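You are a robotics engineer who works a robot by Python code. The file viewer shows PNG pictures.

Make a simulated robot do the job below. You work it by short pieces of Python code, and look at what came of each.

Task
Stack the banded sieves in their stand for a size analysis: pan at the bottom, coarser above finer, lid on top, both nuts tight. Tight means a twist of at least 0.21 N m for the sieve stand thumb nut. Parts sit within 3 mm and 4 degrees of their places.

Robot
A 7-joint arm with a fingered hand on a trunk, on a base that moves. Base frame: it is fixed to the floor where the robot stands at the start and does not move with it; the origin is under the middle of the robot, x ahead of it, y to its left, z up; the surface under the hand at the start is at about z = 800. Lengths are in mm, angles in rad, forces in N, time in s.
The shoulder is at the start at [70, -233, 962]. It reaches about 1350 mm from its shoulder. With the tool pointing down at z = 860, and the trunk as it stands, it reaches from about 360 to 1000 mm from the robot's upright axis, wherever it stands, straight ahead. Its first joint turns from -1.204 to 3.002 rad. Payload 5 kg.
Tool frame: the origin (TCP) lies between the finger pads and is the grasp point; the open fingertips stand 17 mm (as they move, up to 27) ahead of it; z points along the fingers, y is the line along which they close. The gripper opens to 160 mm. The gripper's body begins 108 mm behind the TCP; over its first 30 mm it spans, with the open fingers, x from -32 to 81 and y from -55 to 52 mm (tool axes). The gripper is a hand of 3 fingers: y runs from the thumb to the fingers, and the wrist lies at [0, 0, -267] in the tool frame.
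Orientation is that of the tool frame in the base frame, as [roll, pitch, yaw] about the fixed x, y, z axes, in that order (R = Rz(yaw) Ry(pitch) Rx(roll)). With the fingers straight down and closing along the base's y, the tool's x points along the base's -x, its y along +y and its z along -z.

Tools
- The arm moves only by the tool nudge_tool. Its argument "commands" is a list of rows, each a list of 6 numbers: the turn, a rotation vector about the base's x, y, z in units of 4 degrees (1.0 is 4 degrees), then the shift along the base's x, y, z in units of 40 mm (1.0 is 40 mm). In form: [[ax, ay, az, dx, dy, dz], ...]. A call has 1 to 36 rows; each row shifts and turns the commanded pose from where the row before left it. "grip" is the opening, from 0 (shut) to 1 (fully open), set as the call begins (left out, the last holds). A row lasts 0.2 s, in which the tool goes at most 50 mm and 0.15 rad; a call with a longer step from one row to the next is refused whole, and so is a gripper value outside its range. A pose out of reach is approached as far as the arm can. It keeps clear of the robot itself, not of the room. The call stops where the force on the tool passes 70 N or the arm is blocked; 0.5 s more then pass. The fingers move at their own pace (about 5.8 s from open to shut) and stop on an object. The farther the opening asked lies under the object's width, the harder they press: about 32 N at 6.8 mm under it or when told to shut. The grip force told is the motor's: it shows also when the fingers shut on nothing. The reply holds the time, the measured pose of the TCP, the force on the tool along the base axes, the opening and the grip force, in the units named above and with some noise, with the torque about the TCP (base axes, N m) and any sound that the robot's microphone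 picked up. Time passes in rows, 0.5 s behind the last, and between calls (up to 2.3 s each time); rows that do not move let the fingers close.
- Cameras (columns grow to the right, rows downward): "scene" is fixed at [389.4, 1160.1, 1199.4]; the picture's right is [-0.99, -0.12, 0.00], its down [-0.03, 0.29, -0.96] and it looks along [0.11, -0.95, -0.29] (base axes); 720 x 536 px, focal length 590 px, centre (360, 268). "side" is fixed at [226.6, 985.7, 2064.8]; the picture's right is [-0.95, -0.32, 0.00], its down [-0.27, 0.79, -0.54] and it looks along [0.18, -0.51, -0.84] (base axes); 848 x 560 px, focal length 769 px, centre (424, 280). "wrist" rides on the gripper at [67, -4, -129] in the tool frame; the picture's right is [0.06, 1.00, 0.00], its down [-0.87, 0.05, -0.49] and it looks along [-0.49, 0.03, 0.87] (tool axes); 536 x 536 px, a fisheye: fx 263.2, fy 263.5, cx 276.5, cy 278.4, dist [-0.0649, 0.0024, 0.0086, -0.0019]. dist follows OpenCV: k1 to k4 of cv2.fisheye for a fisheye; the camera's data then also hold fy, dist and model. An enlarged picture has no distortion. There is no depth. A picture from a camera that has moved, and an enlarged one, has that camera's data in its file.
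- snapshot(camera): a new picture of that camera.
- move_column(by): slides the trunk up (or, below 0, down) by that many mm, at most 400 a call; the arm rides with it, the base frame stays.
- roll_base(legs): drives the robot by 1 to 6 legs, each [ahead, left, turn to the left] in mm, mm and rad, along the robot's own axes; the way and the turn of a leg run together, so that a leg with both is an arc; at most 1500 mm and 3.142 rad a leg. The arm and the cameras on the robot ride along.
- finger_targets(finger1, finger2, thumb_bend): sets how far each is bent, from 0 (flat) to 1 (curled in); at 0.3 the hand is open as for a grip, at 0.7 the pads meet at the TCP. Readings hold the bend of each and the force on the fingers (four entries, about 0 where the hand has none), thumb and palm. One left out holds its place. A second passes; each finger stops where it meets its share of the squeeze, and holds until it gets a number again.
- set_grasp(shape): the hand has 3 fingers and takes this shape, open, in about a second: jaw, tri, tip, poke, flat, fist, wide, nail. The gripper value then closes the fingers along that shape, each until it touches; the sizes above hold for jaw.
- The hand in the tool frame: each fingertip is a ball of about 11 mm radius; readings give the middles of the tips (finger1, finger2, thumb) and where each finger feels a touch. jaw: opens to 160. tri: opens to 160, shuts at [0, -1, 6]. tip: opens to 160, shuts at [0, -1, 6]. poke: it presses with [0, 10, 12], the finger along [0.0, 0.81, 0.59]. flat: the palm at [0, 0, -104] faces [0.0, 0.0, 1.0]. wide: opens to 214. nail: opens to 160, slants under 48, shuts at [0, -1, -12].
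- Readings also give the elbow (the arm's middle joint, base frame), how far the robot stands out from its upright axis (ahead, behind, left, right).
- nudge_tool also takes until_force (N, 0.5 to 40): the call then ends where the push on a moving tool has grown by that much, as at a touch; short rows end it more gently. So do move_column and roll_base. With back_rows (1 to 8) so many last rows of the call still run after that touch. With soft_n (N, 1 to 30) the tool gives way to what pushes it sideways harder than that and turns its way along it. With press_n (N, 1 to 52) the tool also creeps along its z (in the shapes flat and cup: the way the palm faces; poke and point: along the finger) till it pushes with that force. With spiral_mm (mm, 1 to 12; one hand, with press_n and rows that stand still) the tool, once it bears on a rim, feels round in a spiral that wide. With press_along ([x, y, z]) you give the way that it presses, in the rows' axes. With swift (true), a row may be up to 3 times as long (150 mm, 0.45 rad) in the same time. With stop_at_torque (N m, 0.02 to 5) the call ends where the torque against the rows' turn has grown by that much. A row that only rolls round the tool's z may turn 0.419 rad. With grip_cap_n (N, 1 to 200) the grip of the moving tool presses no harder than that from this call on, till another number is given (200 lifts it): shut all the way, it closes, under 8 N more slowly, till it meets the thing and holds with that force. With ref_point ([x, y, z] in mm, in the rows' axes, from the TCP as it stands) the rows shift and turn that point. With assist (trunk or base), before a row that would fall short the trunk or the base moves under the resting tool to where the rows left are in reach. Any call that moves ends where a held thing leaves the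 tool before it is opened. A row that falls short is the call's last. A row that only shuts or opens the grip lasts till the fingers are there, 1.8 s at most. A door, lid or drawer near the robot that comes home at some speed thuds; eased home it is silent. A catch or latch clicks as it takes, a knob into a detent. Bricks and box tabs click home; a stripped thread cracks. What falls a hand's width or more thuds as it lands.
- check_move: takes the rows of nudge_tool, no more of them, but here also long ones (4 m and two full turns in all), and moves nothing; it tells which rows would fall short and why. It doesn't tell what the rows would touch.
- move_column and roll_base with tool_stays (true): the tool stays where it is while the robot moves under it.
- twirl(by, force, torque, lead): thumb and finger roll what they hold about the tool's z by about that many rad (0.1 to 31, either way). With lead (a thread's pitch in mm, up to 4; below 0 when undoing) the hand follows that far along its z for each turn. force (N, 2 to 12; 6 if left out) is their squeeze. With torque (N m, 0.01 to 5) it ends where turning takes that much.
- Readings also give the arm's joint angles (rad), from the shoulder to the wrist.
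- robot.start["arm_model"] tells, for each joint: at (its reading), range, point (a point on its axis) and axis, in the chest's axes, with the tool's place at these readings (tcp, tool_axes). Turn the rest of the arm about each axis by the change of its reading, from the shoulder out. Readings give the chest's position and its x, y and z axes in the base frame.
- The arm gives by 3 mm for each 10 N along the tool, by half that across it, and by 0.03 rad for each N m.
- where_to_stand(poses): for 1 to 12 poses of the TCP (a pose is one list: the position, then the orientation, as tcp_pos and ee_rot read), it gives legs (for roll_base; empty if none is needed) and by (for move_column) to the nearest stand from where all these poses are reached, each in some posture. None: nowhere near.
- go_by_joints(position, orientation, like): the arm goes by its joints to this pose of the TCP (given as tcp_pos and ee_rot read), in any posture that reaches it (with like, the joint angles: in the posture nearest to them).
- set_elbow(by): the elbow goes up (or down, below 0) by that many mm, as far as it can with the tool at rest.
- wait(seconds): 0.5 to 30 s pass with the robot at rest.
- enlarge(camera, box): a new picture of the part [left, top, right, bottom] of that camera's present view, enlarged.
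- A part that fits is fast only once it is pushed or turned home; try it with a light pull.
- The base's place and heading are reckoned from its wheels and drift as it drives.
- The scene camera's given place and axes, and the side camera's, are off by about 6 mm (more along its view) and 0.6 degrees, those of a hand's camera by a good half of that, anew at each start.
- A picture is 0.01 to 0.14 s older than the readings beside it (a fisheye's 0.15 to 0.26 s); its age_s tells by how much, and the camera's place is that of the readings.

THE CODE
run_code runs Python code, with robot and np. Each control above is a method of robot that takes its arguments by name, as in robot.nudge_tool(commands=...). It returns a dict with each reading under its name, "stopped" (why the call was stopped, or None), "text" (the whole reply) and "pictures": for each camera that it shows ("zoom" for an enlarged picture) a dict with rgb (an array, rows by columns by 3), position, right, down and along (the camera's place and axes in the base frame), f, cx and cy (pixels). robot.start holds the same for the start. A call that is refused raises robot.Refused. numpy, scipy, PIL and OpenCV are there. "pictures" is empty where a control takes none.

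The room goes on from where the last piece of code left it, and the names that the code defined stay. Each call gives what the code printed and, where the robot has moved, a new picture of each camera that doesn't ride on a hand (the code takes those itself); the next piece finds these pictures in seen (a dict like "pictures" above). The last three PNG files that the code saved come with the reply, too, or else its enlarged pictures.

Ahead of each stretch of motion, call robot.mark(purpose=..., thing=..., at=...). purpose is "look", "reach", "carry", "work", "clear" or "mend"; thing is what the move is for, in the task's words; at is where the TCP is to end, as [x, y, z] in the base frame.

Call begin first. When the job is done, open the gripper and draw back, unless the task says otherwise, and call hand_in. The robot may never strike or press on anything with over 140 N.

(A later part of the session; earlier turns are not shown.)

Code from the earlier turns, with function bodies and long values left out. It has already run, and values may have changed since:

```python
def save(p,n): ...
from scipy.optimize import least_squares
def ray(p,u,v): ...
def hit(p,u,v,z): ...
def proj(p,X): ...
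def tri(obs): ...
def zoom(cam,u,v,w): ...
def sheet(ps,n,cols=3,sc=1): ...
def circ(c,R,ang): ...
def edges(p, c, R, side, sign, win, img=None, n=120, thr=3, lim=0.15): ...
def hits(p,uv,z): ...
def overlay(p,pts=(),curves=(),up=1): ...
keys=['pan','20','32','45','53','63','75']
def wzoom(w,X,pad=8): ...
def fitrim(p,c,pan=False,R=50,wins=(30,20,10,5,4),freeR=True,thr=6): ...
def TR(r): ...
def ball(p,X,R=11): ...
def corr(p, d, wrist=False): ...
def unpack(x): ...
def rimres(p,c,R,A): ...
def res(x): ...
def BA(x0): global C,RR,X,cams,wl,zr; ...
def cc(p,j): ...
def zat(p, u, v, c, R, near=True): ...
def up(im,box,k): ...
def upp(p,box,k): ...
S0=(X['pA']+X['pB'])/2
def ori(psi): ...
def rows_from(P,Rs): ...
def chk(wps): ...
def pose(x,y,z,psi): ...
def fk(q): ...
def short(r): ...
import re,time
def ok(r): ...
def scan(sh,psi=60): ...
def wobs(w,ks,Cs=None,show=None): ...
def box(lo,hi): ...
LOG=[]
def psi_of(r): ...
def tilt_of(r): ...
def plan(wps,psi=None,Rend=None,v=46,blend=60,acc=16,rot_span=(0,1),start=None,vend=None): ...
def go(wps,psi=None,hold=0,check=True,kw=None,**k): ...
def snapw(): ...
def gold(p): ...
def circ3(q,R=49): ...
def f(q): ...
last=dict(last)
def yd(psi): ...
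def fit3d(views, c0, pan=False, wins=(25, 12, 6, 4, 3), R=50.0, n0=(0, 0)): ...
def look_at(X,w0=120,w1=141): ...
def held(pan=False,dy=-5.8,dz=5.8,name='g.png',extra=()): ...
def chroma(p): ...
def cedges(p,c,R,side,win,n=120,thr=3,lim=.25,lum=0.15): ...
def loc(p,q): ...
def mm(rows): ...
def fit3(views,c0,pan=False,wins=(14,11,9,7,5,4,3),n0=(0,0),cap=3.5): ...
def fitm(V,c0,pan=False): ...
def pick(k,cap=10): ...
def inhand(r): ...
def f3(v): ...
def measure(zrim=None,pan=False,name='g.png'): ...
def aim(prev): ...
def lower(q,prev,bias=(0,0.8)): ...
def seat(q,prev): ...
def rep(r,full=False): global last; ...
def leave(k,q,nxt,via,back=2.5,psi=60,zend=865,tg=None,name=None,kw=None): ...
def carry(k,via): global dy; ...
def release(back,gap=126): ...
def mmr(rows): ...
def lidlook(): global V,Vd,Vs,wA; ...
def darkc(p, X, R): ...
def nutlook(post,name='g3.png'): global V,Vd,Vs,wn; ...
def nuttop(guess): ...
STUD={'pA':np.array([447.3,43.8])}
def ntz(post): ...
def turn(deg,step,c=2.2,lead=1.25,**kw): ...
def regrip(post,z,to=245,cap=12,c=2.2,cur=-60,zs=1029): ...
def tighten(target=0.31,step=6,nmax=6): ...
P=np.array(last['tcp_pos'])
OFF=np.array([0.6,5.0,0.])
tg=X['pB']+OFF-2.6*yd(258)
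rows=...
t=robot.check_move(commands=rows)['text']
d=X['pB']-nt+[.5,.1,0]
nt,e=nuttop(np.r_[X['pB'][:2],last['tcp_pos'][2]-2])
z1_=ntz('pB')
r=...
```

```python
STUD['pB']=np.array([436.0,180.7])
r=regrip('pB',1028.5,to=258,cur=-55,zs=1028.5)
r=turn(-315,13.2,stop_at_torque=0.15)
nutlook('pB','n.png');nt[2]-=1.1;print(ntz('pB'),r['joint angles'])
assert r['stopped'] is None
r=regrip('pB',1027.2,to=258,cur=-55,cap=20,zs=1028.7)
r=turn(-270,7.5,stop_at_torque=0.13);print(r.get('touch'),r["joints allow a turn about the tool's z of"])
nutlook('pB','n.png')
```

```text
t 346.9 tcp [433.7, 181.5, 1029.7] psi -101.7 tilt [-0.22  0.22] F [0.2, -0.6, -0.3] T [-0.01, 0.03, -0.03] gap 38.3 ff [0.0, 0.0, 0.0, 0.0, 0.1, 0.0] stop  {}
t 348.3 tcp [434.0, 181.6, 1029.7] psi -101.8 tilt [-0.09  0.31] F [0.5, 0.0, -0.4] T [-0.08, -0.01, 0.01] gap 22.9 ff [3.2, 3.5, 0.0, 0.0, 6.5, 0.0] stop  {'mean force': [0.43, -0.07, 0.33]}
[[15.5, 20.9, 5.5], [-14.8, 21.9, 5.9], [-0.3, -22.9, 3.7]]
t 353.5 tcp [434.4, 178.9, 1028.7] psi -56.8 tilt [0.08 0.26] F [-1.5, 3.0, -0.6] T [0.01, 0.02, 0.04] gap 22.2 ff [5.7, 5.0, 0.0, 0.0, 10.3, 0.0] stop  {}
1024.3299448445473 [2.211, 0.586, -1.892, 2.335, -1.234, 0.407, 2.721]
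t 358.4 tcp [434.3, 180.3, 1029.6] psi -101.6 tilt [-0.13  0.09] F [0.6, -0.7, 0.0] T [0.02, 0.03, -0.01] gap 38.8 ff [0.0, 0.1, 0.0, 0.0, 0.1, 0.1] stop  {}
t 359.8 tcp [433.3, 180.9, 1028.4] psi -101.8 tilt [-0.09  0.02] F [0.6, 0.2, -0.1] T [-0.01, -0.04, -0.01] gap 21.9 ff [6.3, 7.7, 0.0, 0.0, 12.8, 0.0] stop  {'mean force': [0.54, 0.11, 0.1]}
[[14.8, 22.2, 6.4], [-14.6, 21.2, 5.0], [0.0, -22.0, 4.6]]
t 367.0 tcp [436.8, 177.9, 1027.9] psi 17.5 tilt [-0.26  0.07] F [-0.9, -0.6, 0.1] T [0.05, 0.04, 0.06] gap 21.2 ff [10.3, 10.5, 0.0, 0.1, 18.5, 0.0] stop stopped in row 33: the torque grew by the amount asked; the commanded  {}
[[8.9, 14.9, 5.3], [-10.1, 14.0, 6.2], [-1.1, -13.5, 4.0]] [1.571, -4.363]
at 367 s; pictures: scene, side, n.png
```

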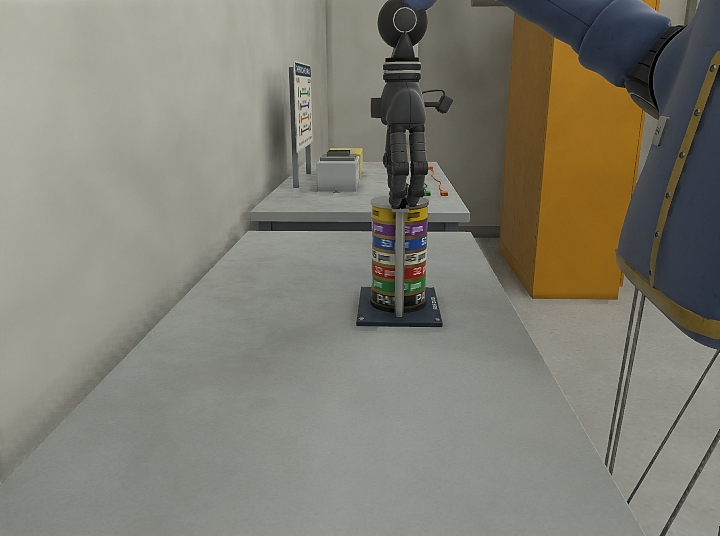

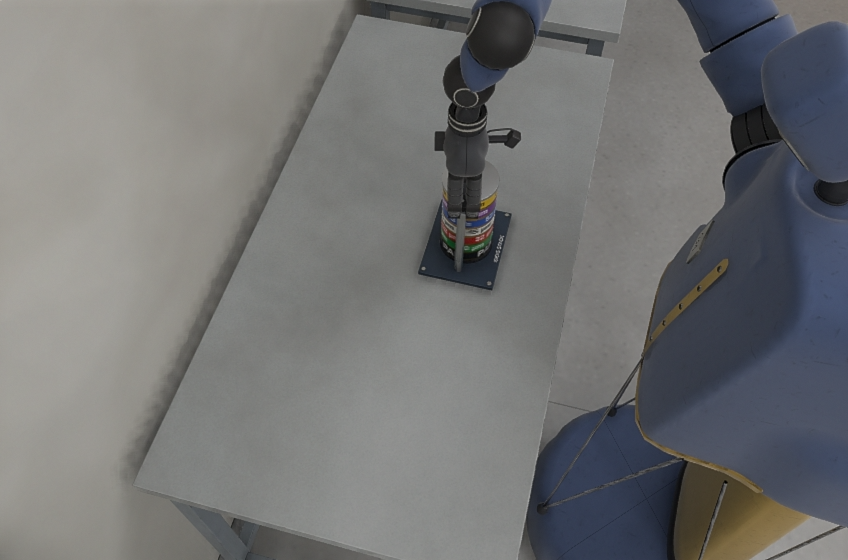

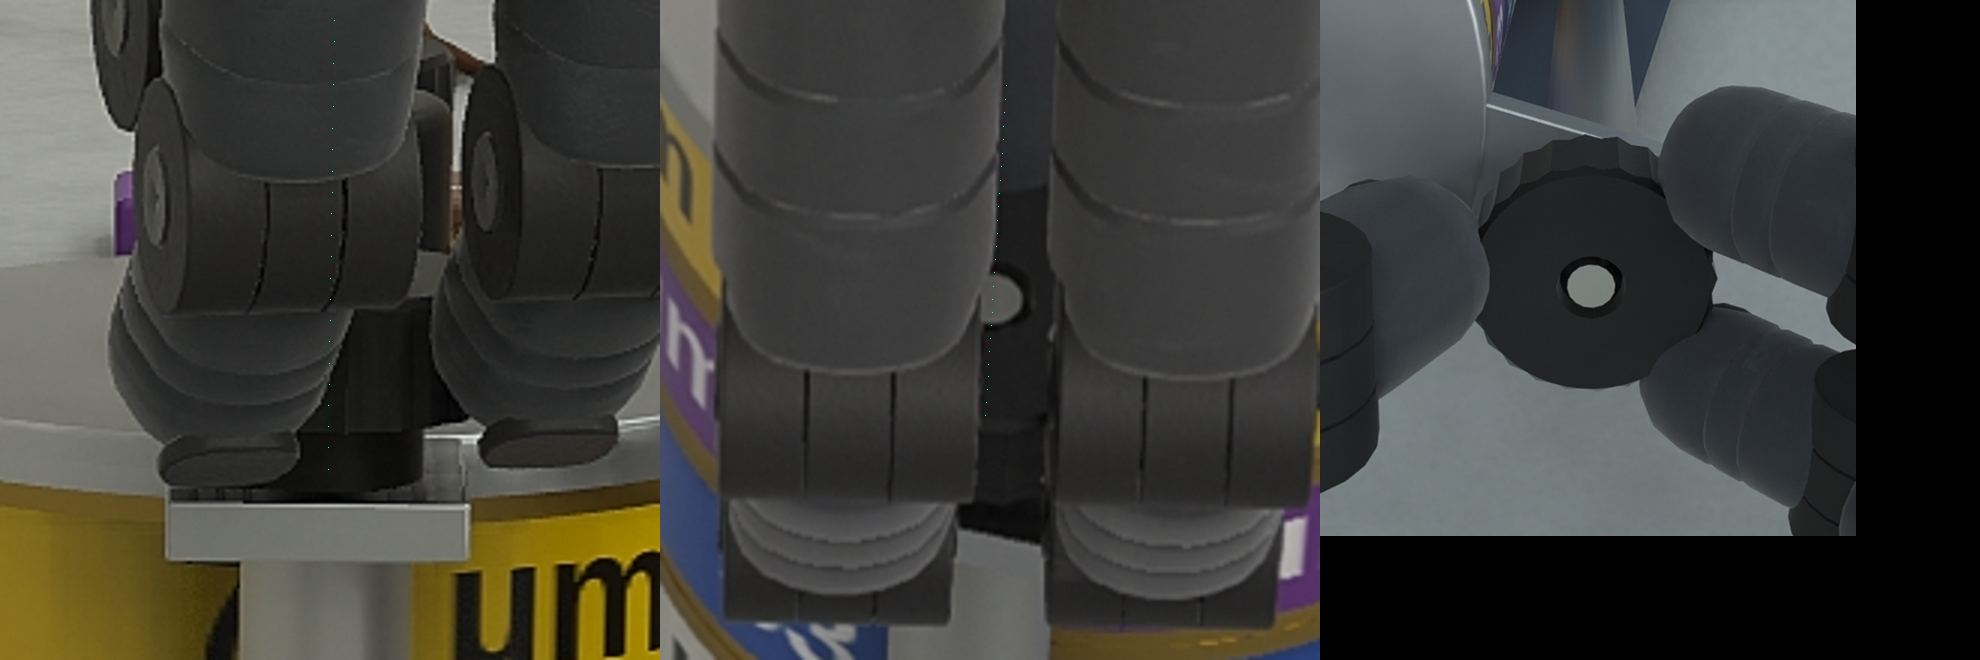

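```python
r=turn(-13,1.5,lead=0,stop_at_torque=0.36);print(r.get('touch'))
if r['torque'][2]<0.32 and not r['stopped']: r=tighten(0.32,3,4)
r=rep(robot.wait(seconds=0.5))
nutlook('pB','n.png')
```

```text
t 369.9 tcp [435.6, 178.6, 1027.0] psi 4.9 tilt [-0.44  0.4 ] F [0.0, -1.0, 0.4] T [0.01, 0.0, 0.24] gap 22.1 ff [11.7, 9.4, 0.0, 0.0, 18.0, 0.0] stop  {}
[[10.1, 13.8, 6.1], [-11.0, 13.6, 5.8], [-1.0, -13.3, 3.3]]
t 370.5 tcp [435.5, 178.7, 1027.0] psi 2.2 tilt [-0.51 -0.05] F [-2.2, -0.8, -0.5] T [-0.01, 0.01, 0.29] gap 22.0 ff [12.5, 8.8, 0.1, 0.1, 18.5, 0.0] stop  {}
    touch [[10.2, 14.8, 4.9], [-10.7, 14.4, 5.9], [-0.3, -13.0, 3.8]]
t 371.3 tcp [435.1, 178.6, 1027.1] psi -0.9 tilt [-0.34  0.38] F [0.2, 0.8, -0.7] T [-0.01, -0.02, 0.28] gap 22.1 ff [11.6, 9.5, 0.0, 0.0, 17.7, 0.0] stop  {}
    touch [[9.7, 13.9, 6.0], [-11.0, 13.9, 6.8], [0.1, -13.0, 3.8]]
t 371.9 tcp [435.1, 178.6, 1027.1] psi -3.6 tilt [-0.58 -0.06] F [-3.9, -0.3, 0.0] T [0.03, 0.0, 0.32] gap 22.4 ff [12.8, 8.3, 0.0, 0.1, 18.2, 0.0] stop  {}
    touch [[9.9, 14.3, 5.6], [-11.8, 13.3, 5.8], [0.4, -12.8, 3.5]]
t 372.4 tcp [435.6, 177.4, 1027.5] psi -3.7 tilt [-0.68  0.08] F [-3.3, 0.4, 0.7] T [0.03, 0.04, 0.28] gap 22.3 ff [12.8, 8.8, 0.1, 0.1, 17.8, 0.0] stop  {'mean force': [-4.04, 1.14, -0.47]}
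at 372 s; pictures: scene, side, n.png
```

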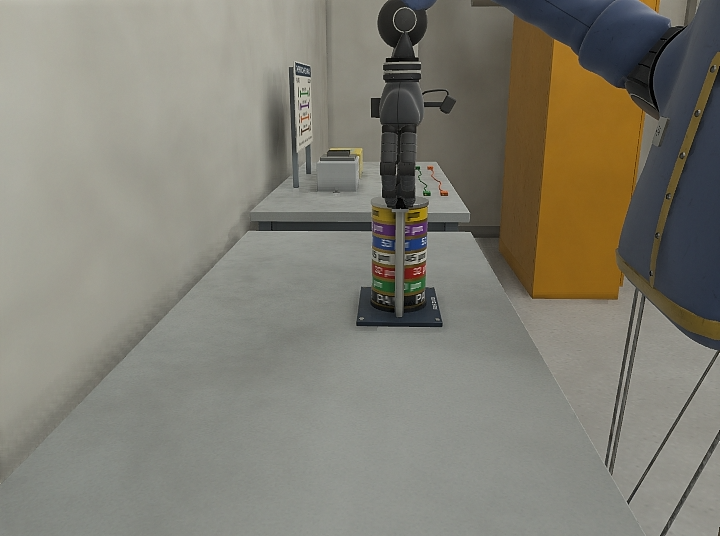

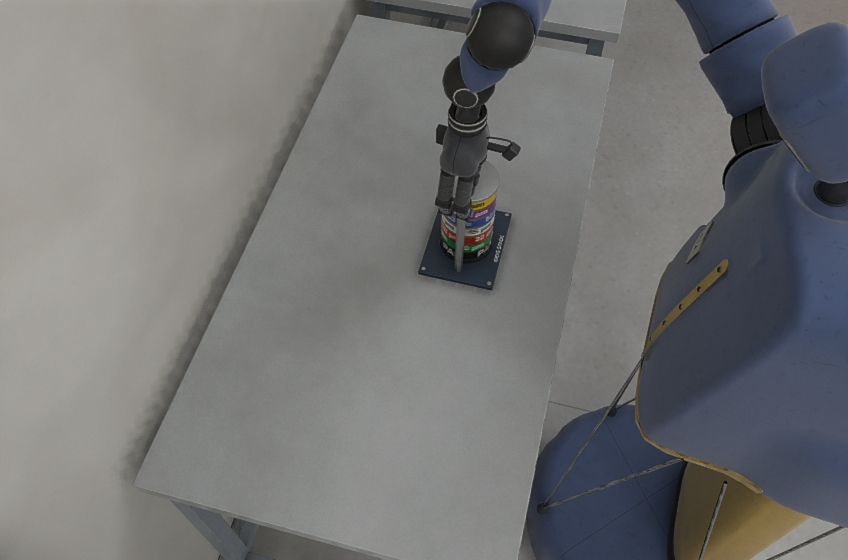

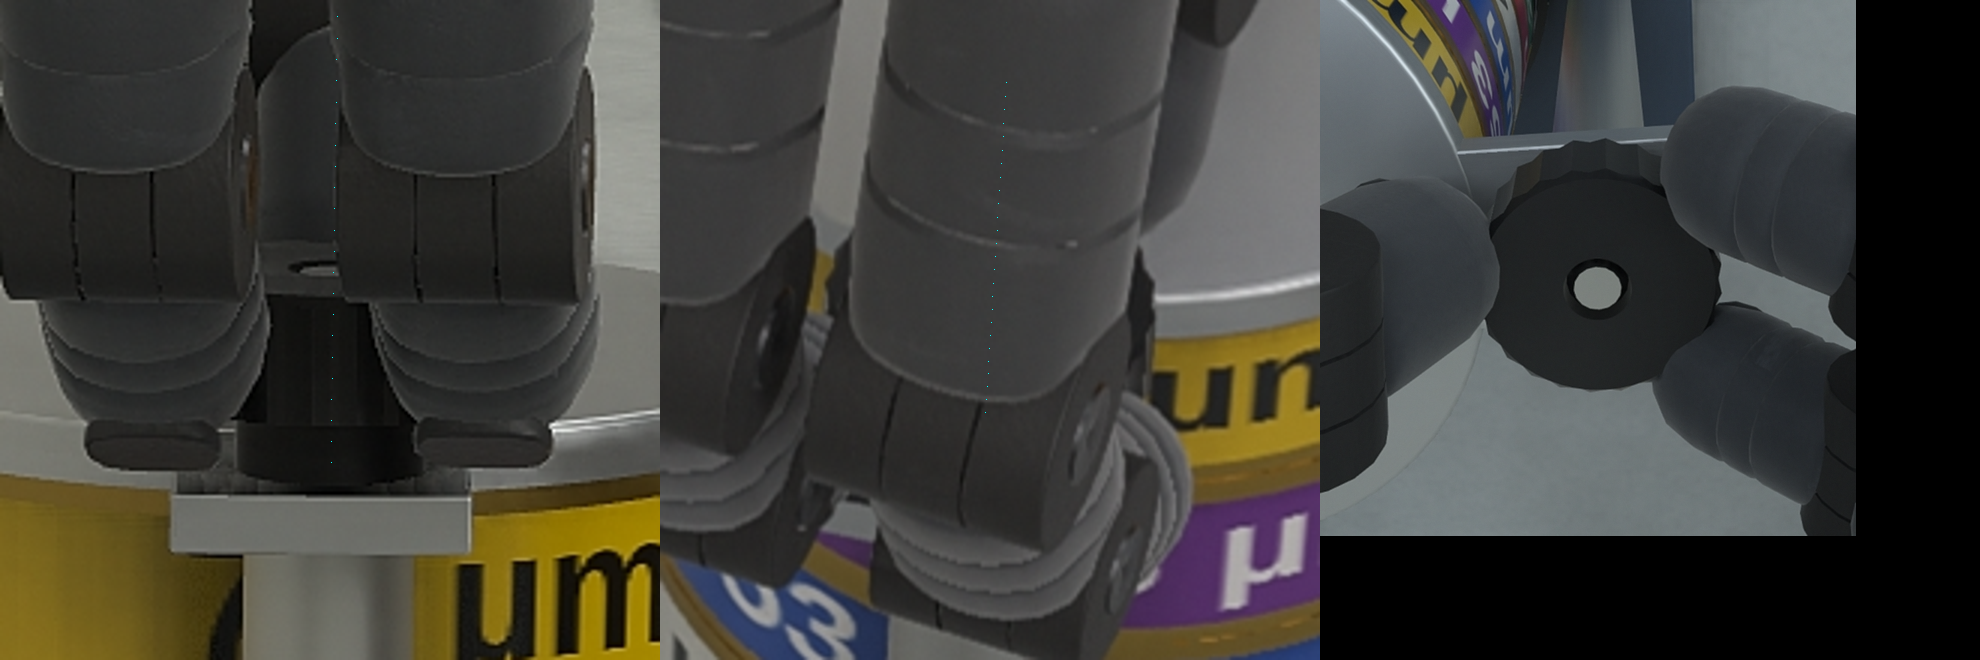

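```python
r=turn(-6,1.5,lead=0,stop_at_torque=0.15);print(r.get('touch'))
assert r['torque'][2]>0.26 or r['stopped']
P=np.array(last['tcp_pos'])
robot.mark(purpose='clear',thing='second thumb nut',at=[600.,200.,1130.])
r=rep(robot.nudge_tool(commands=[[0]*6],grip=39/160));assert max(r['finger forces'])<.5
P=np.array(last['tcp_pos'])
r=go([[P[0],P[1],1100],[600,200,1130]],None,blend=40,acc=12,hold=2,kw=dict(grip=0.6))
V=look_at(np.r_[S0[:2],1000]);Vw=look_at(np.r_[S0[:2],915],200,190)
sheet(V+Vw,'fin.png',2)
print([l['t'] for l in LOG if any('sound' in k or 'heard' in k for k in l)])
# sideways place of every ring in the finished stack
for i,k in enumerate(keys):
    c=np.r_[S0[:2],842.7+26.02*i];vs=look_at(c-[0,0,13]);x=c.copy()
    for win in(6,4,3):
        F=[(p,h,cedges(p,x-[0,0,h],50,'near',win,lum=.02,lim=.12)) for j,p in enumerate(vs) for h in((3.08,23.08),(3.5,23.7))[j]]
        x=least_squares(lambda x:np.concatenate([rimres(p,x-[0,0,h],50,A) for p,h,A in F]),x,loss='cauchy',f_scale=.7).x
    print(k,x-c)
```

```text
t 373.5 tcp [435.4, 177.5, 1027.2] psi -9.8 tilt [-0.51  0.41] F [-4.5, -0.1, -0.2] T [0.05, 0.04, 0.38] gap 22.4 ff [13.0, 9.1, 0.1, 0.0, 18.8, 0.0] stop  {}
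[[11.7, 12.7, 5.8], [-11.3, 14.2, 5.2], [-0.1, -13.2, 4.5]]
t 375.4 tcp [435.6, 177.5, 1027.4] psi -9.3 tilt [-0.72  0.56] F [-0.3, 0.2, 0.1] T [0.0, -0.02, -0.04] gap 39.7 ff [0.0, 0.1, 0.0, 0.0, 0.0, 0.0] stop  {'mean force': [-0.67, 0.64, 0.79]}
t 377.7 tcp [599.1, 202.0, 1130.5] psi -10.2 tilt [-0.19  0.24] F [-0.5, -0.1, 0.6] T [0.0, 0.03, -0.02] gap 94.0 ff [0.0, 0.0, 0.0, 0.0, 0.0, 0.0] stop  {'mean force': [0.22, -0.29, -0.04]}
[]
pan [ 0.95 -0.45 -0.09]
20 [ 0.03 -0.27 -0.02]
32 [ 0.37 -0.01 -0.03]
45 [ 0.16 -0.1  -0.03]
53 [-0.3  -0.14 -0.  ]
63 [ 0.08 -0.29 -0.02]
75 [ 0.53 -0.45 -0.03]
at 378 s; pictures: scene, side, fin.png
```

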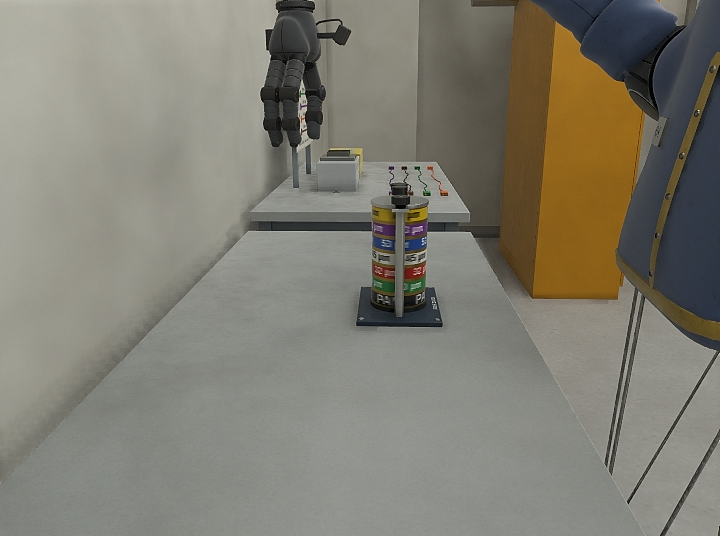

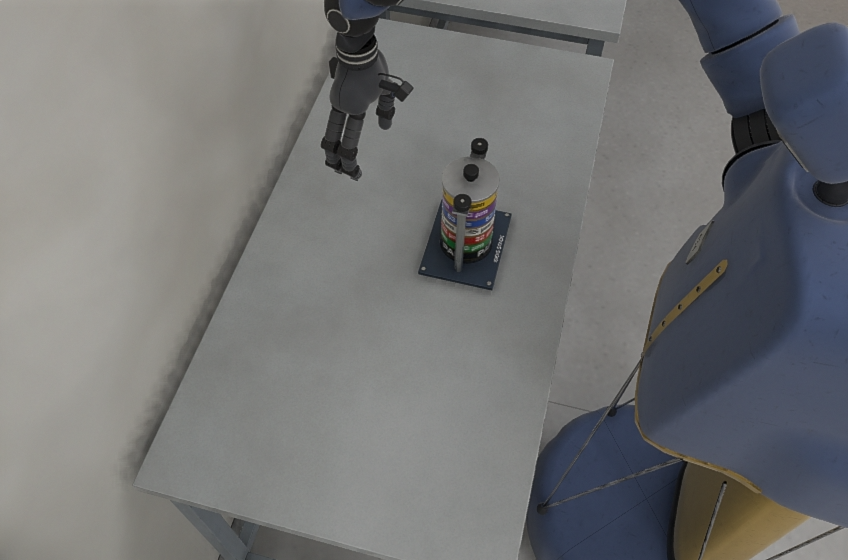

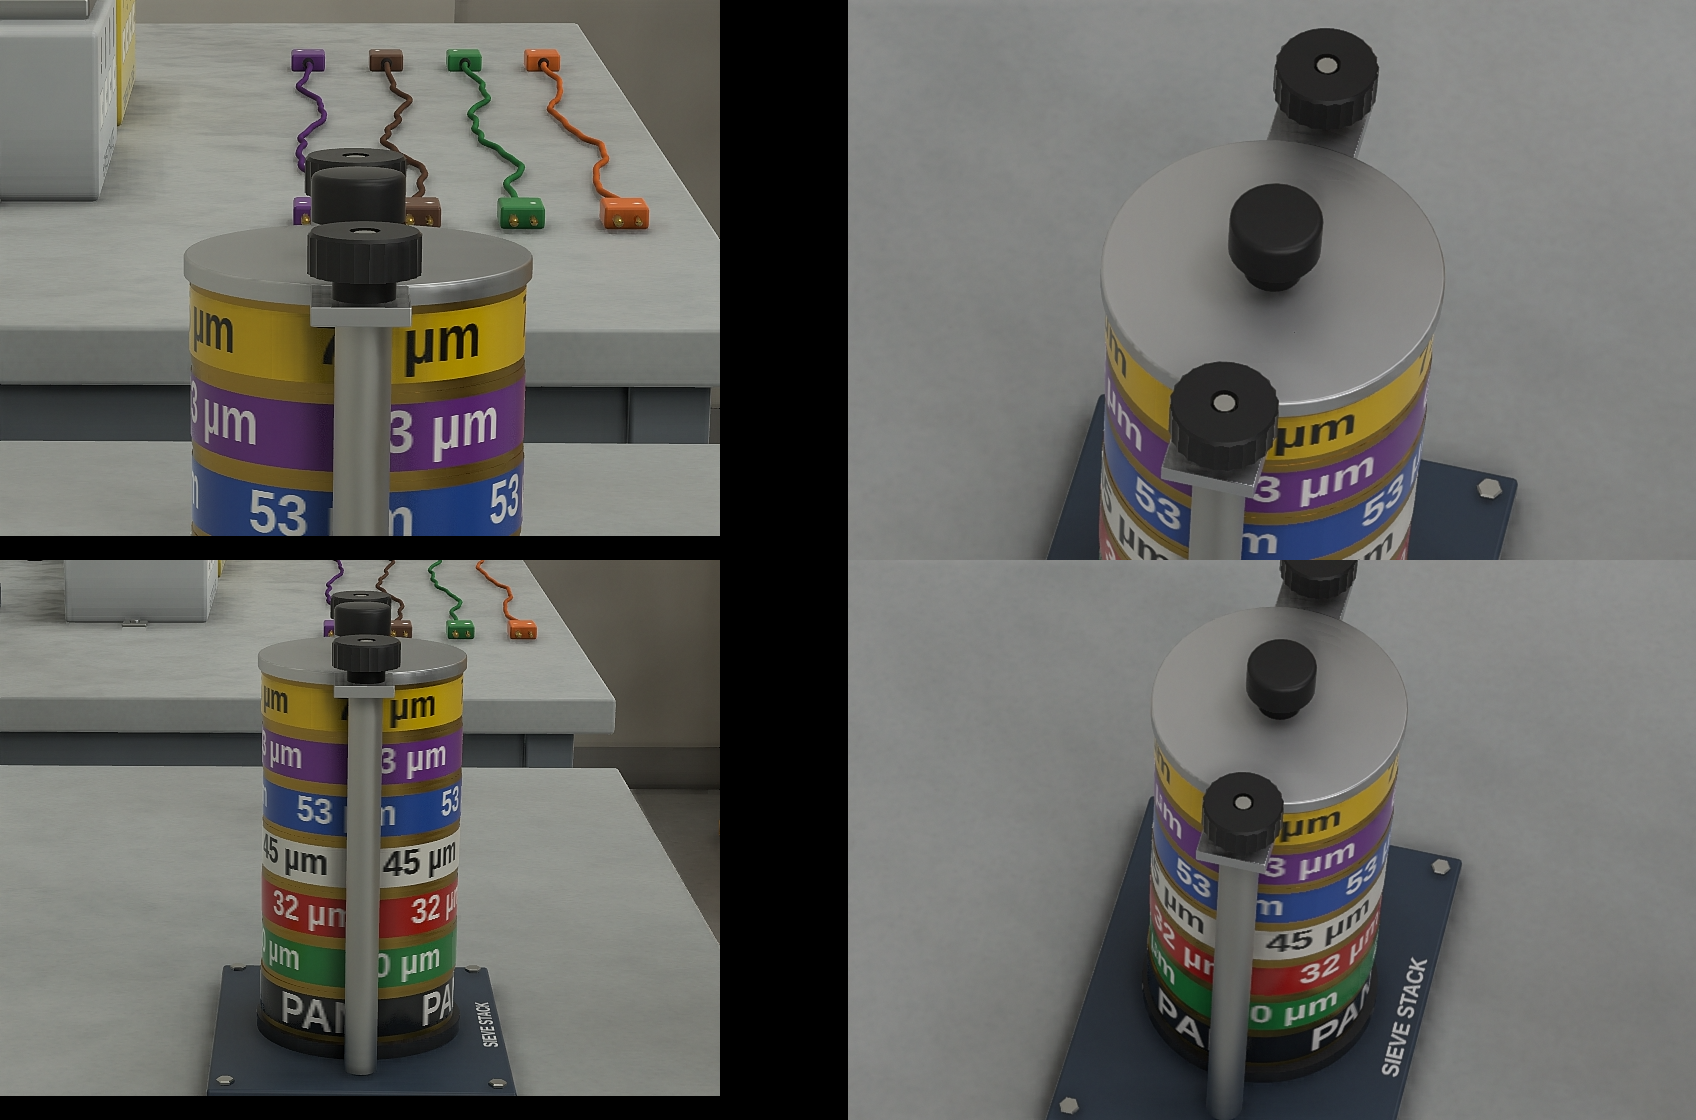

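```python
print([(l['t'],ln) for l in LOG for ln in l['text'].split('\n') if re.search('sound|crack|thud|click|heard|microphone',ln)])
print('largest force read',max(np.linalg.norm(l['force']) for l in LOG))
```

```text
[]
largest force read 14.247455913249915
at 378 s; pictures: none, as the robot has not moved
```

Request:
hand_in()

```text
Handed in.
```

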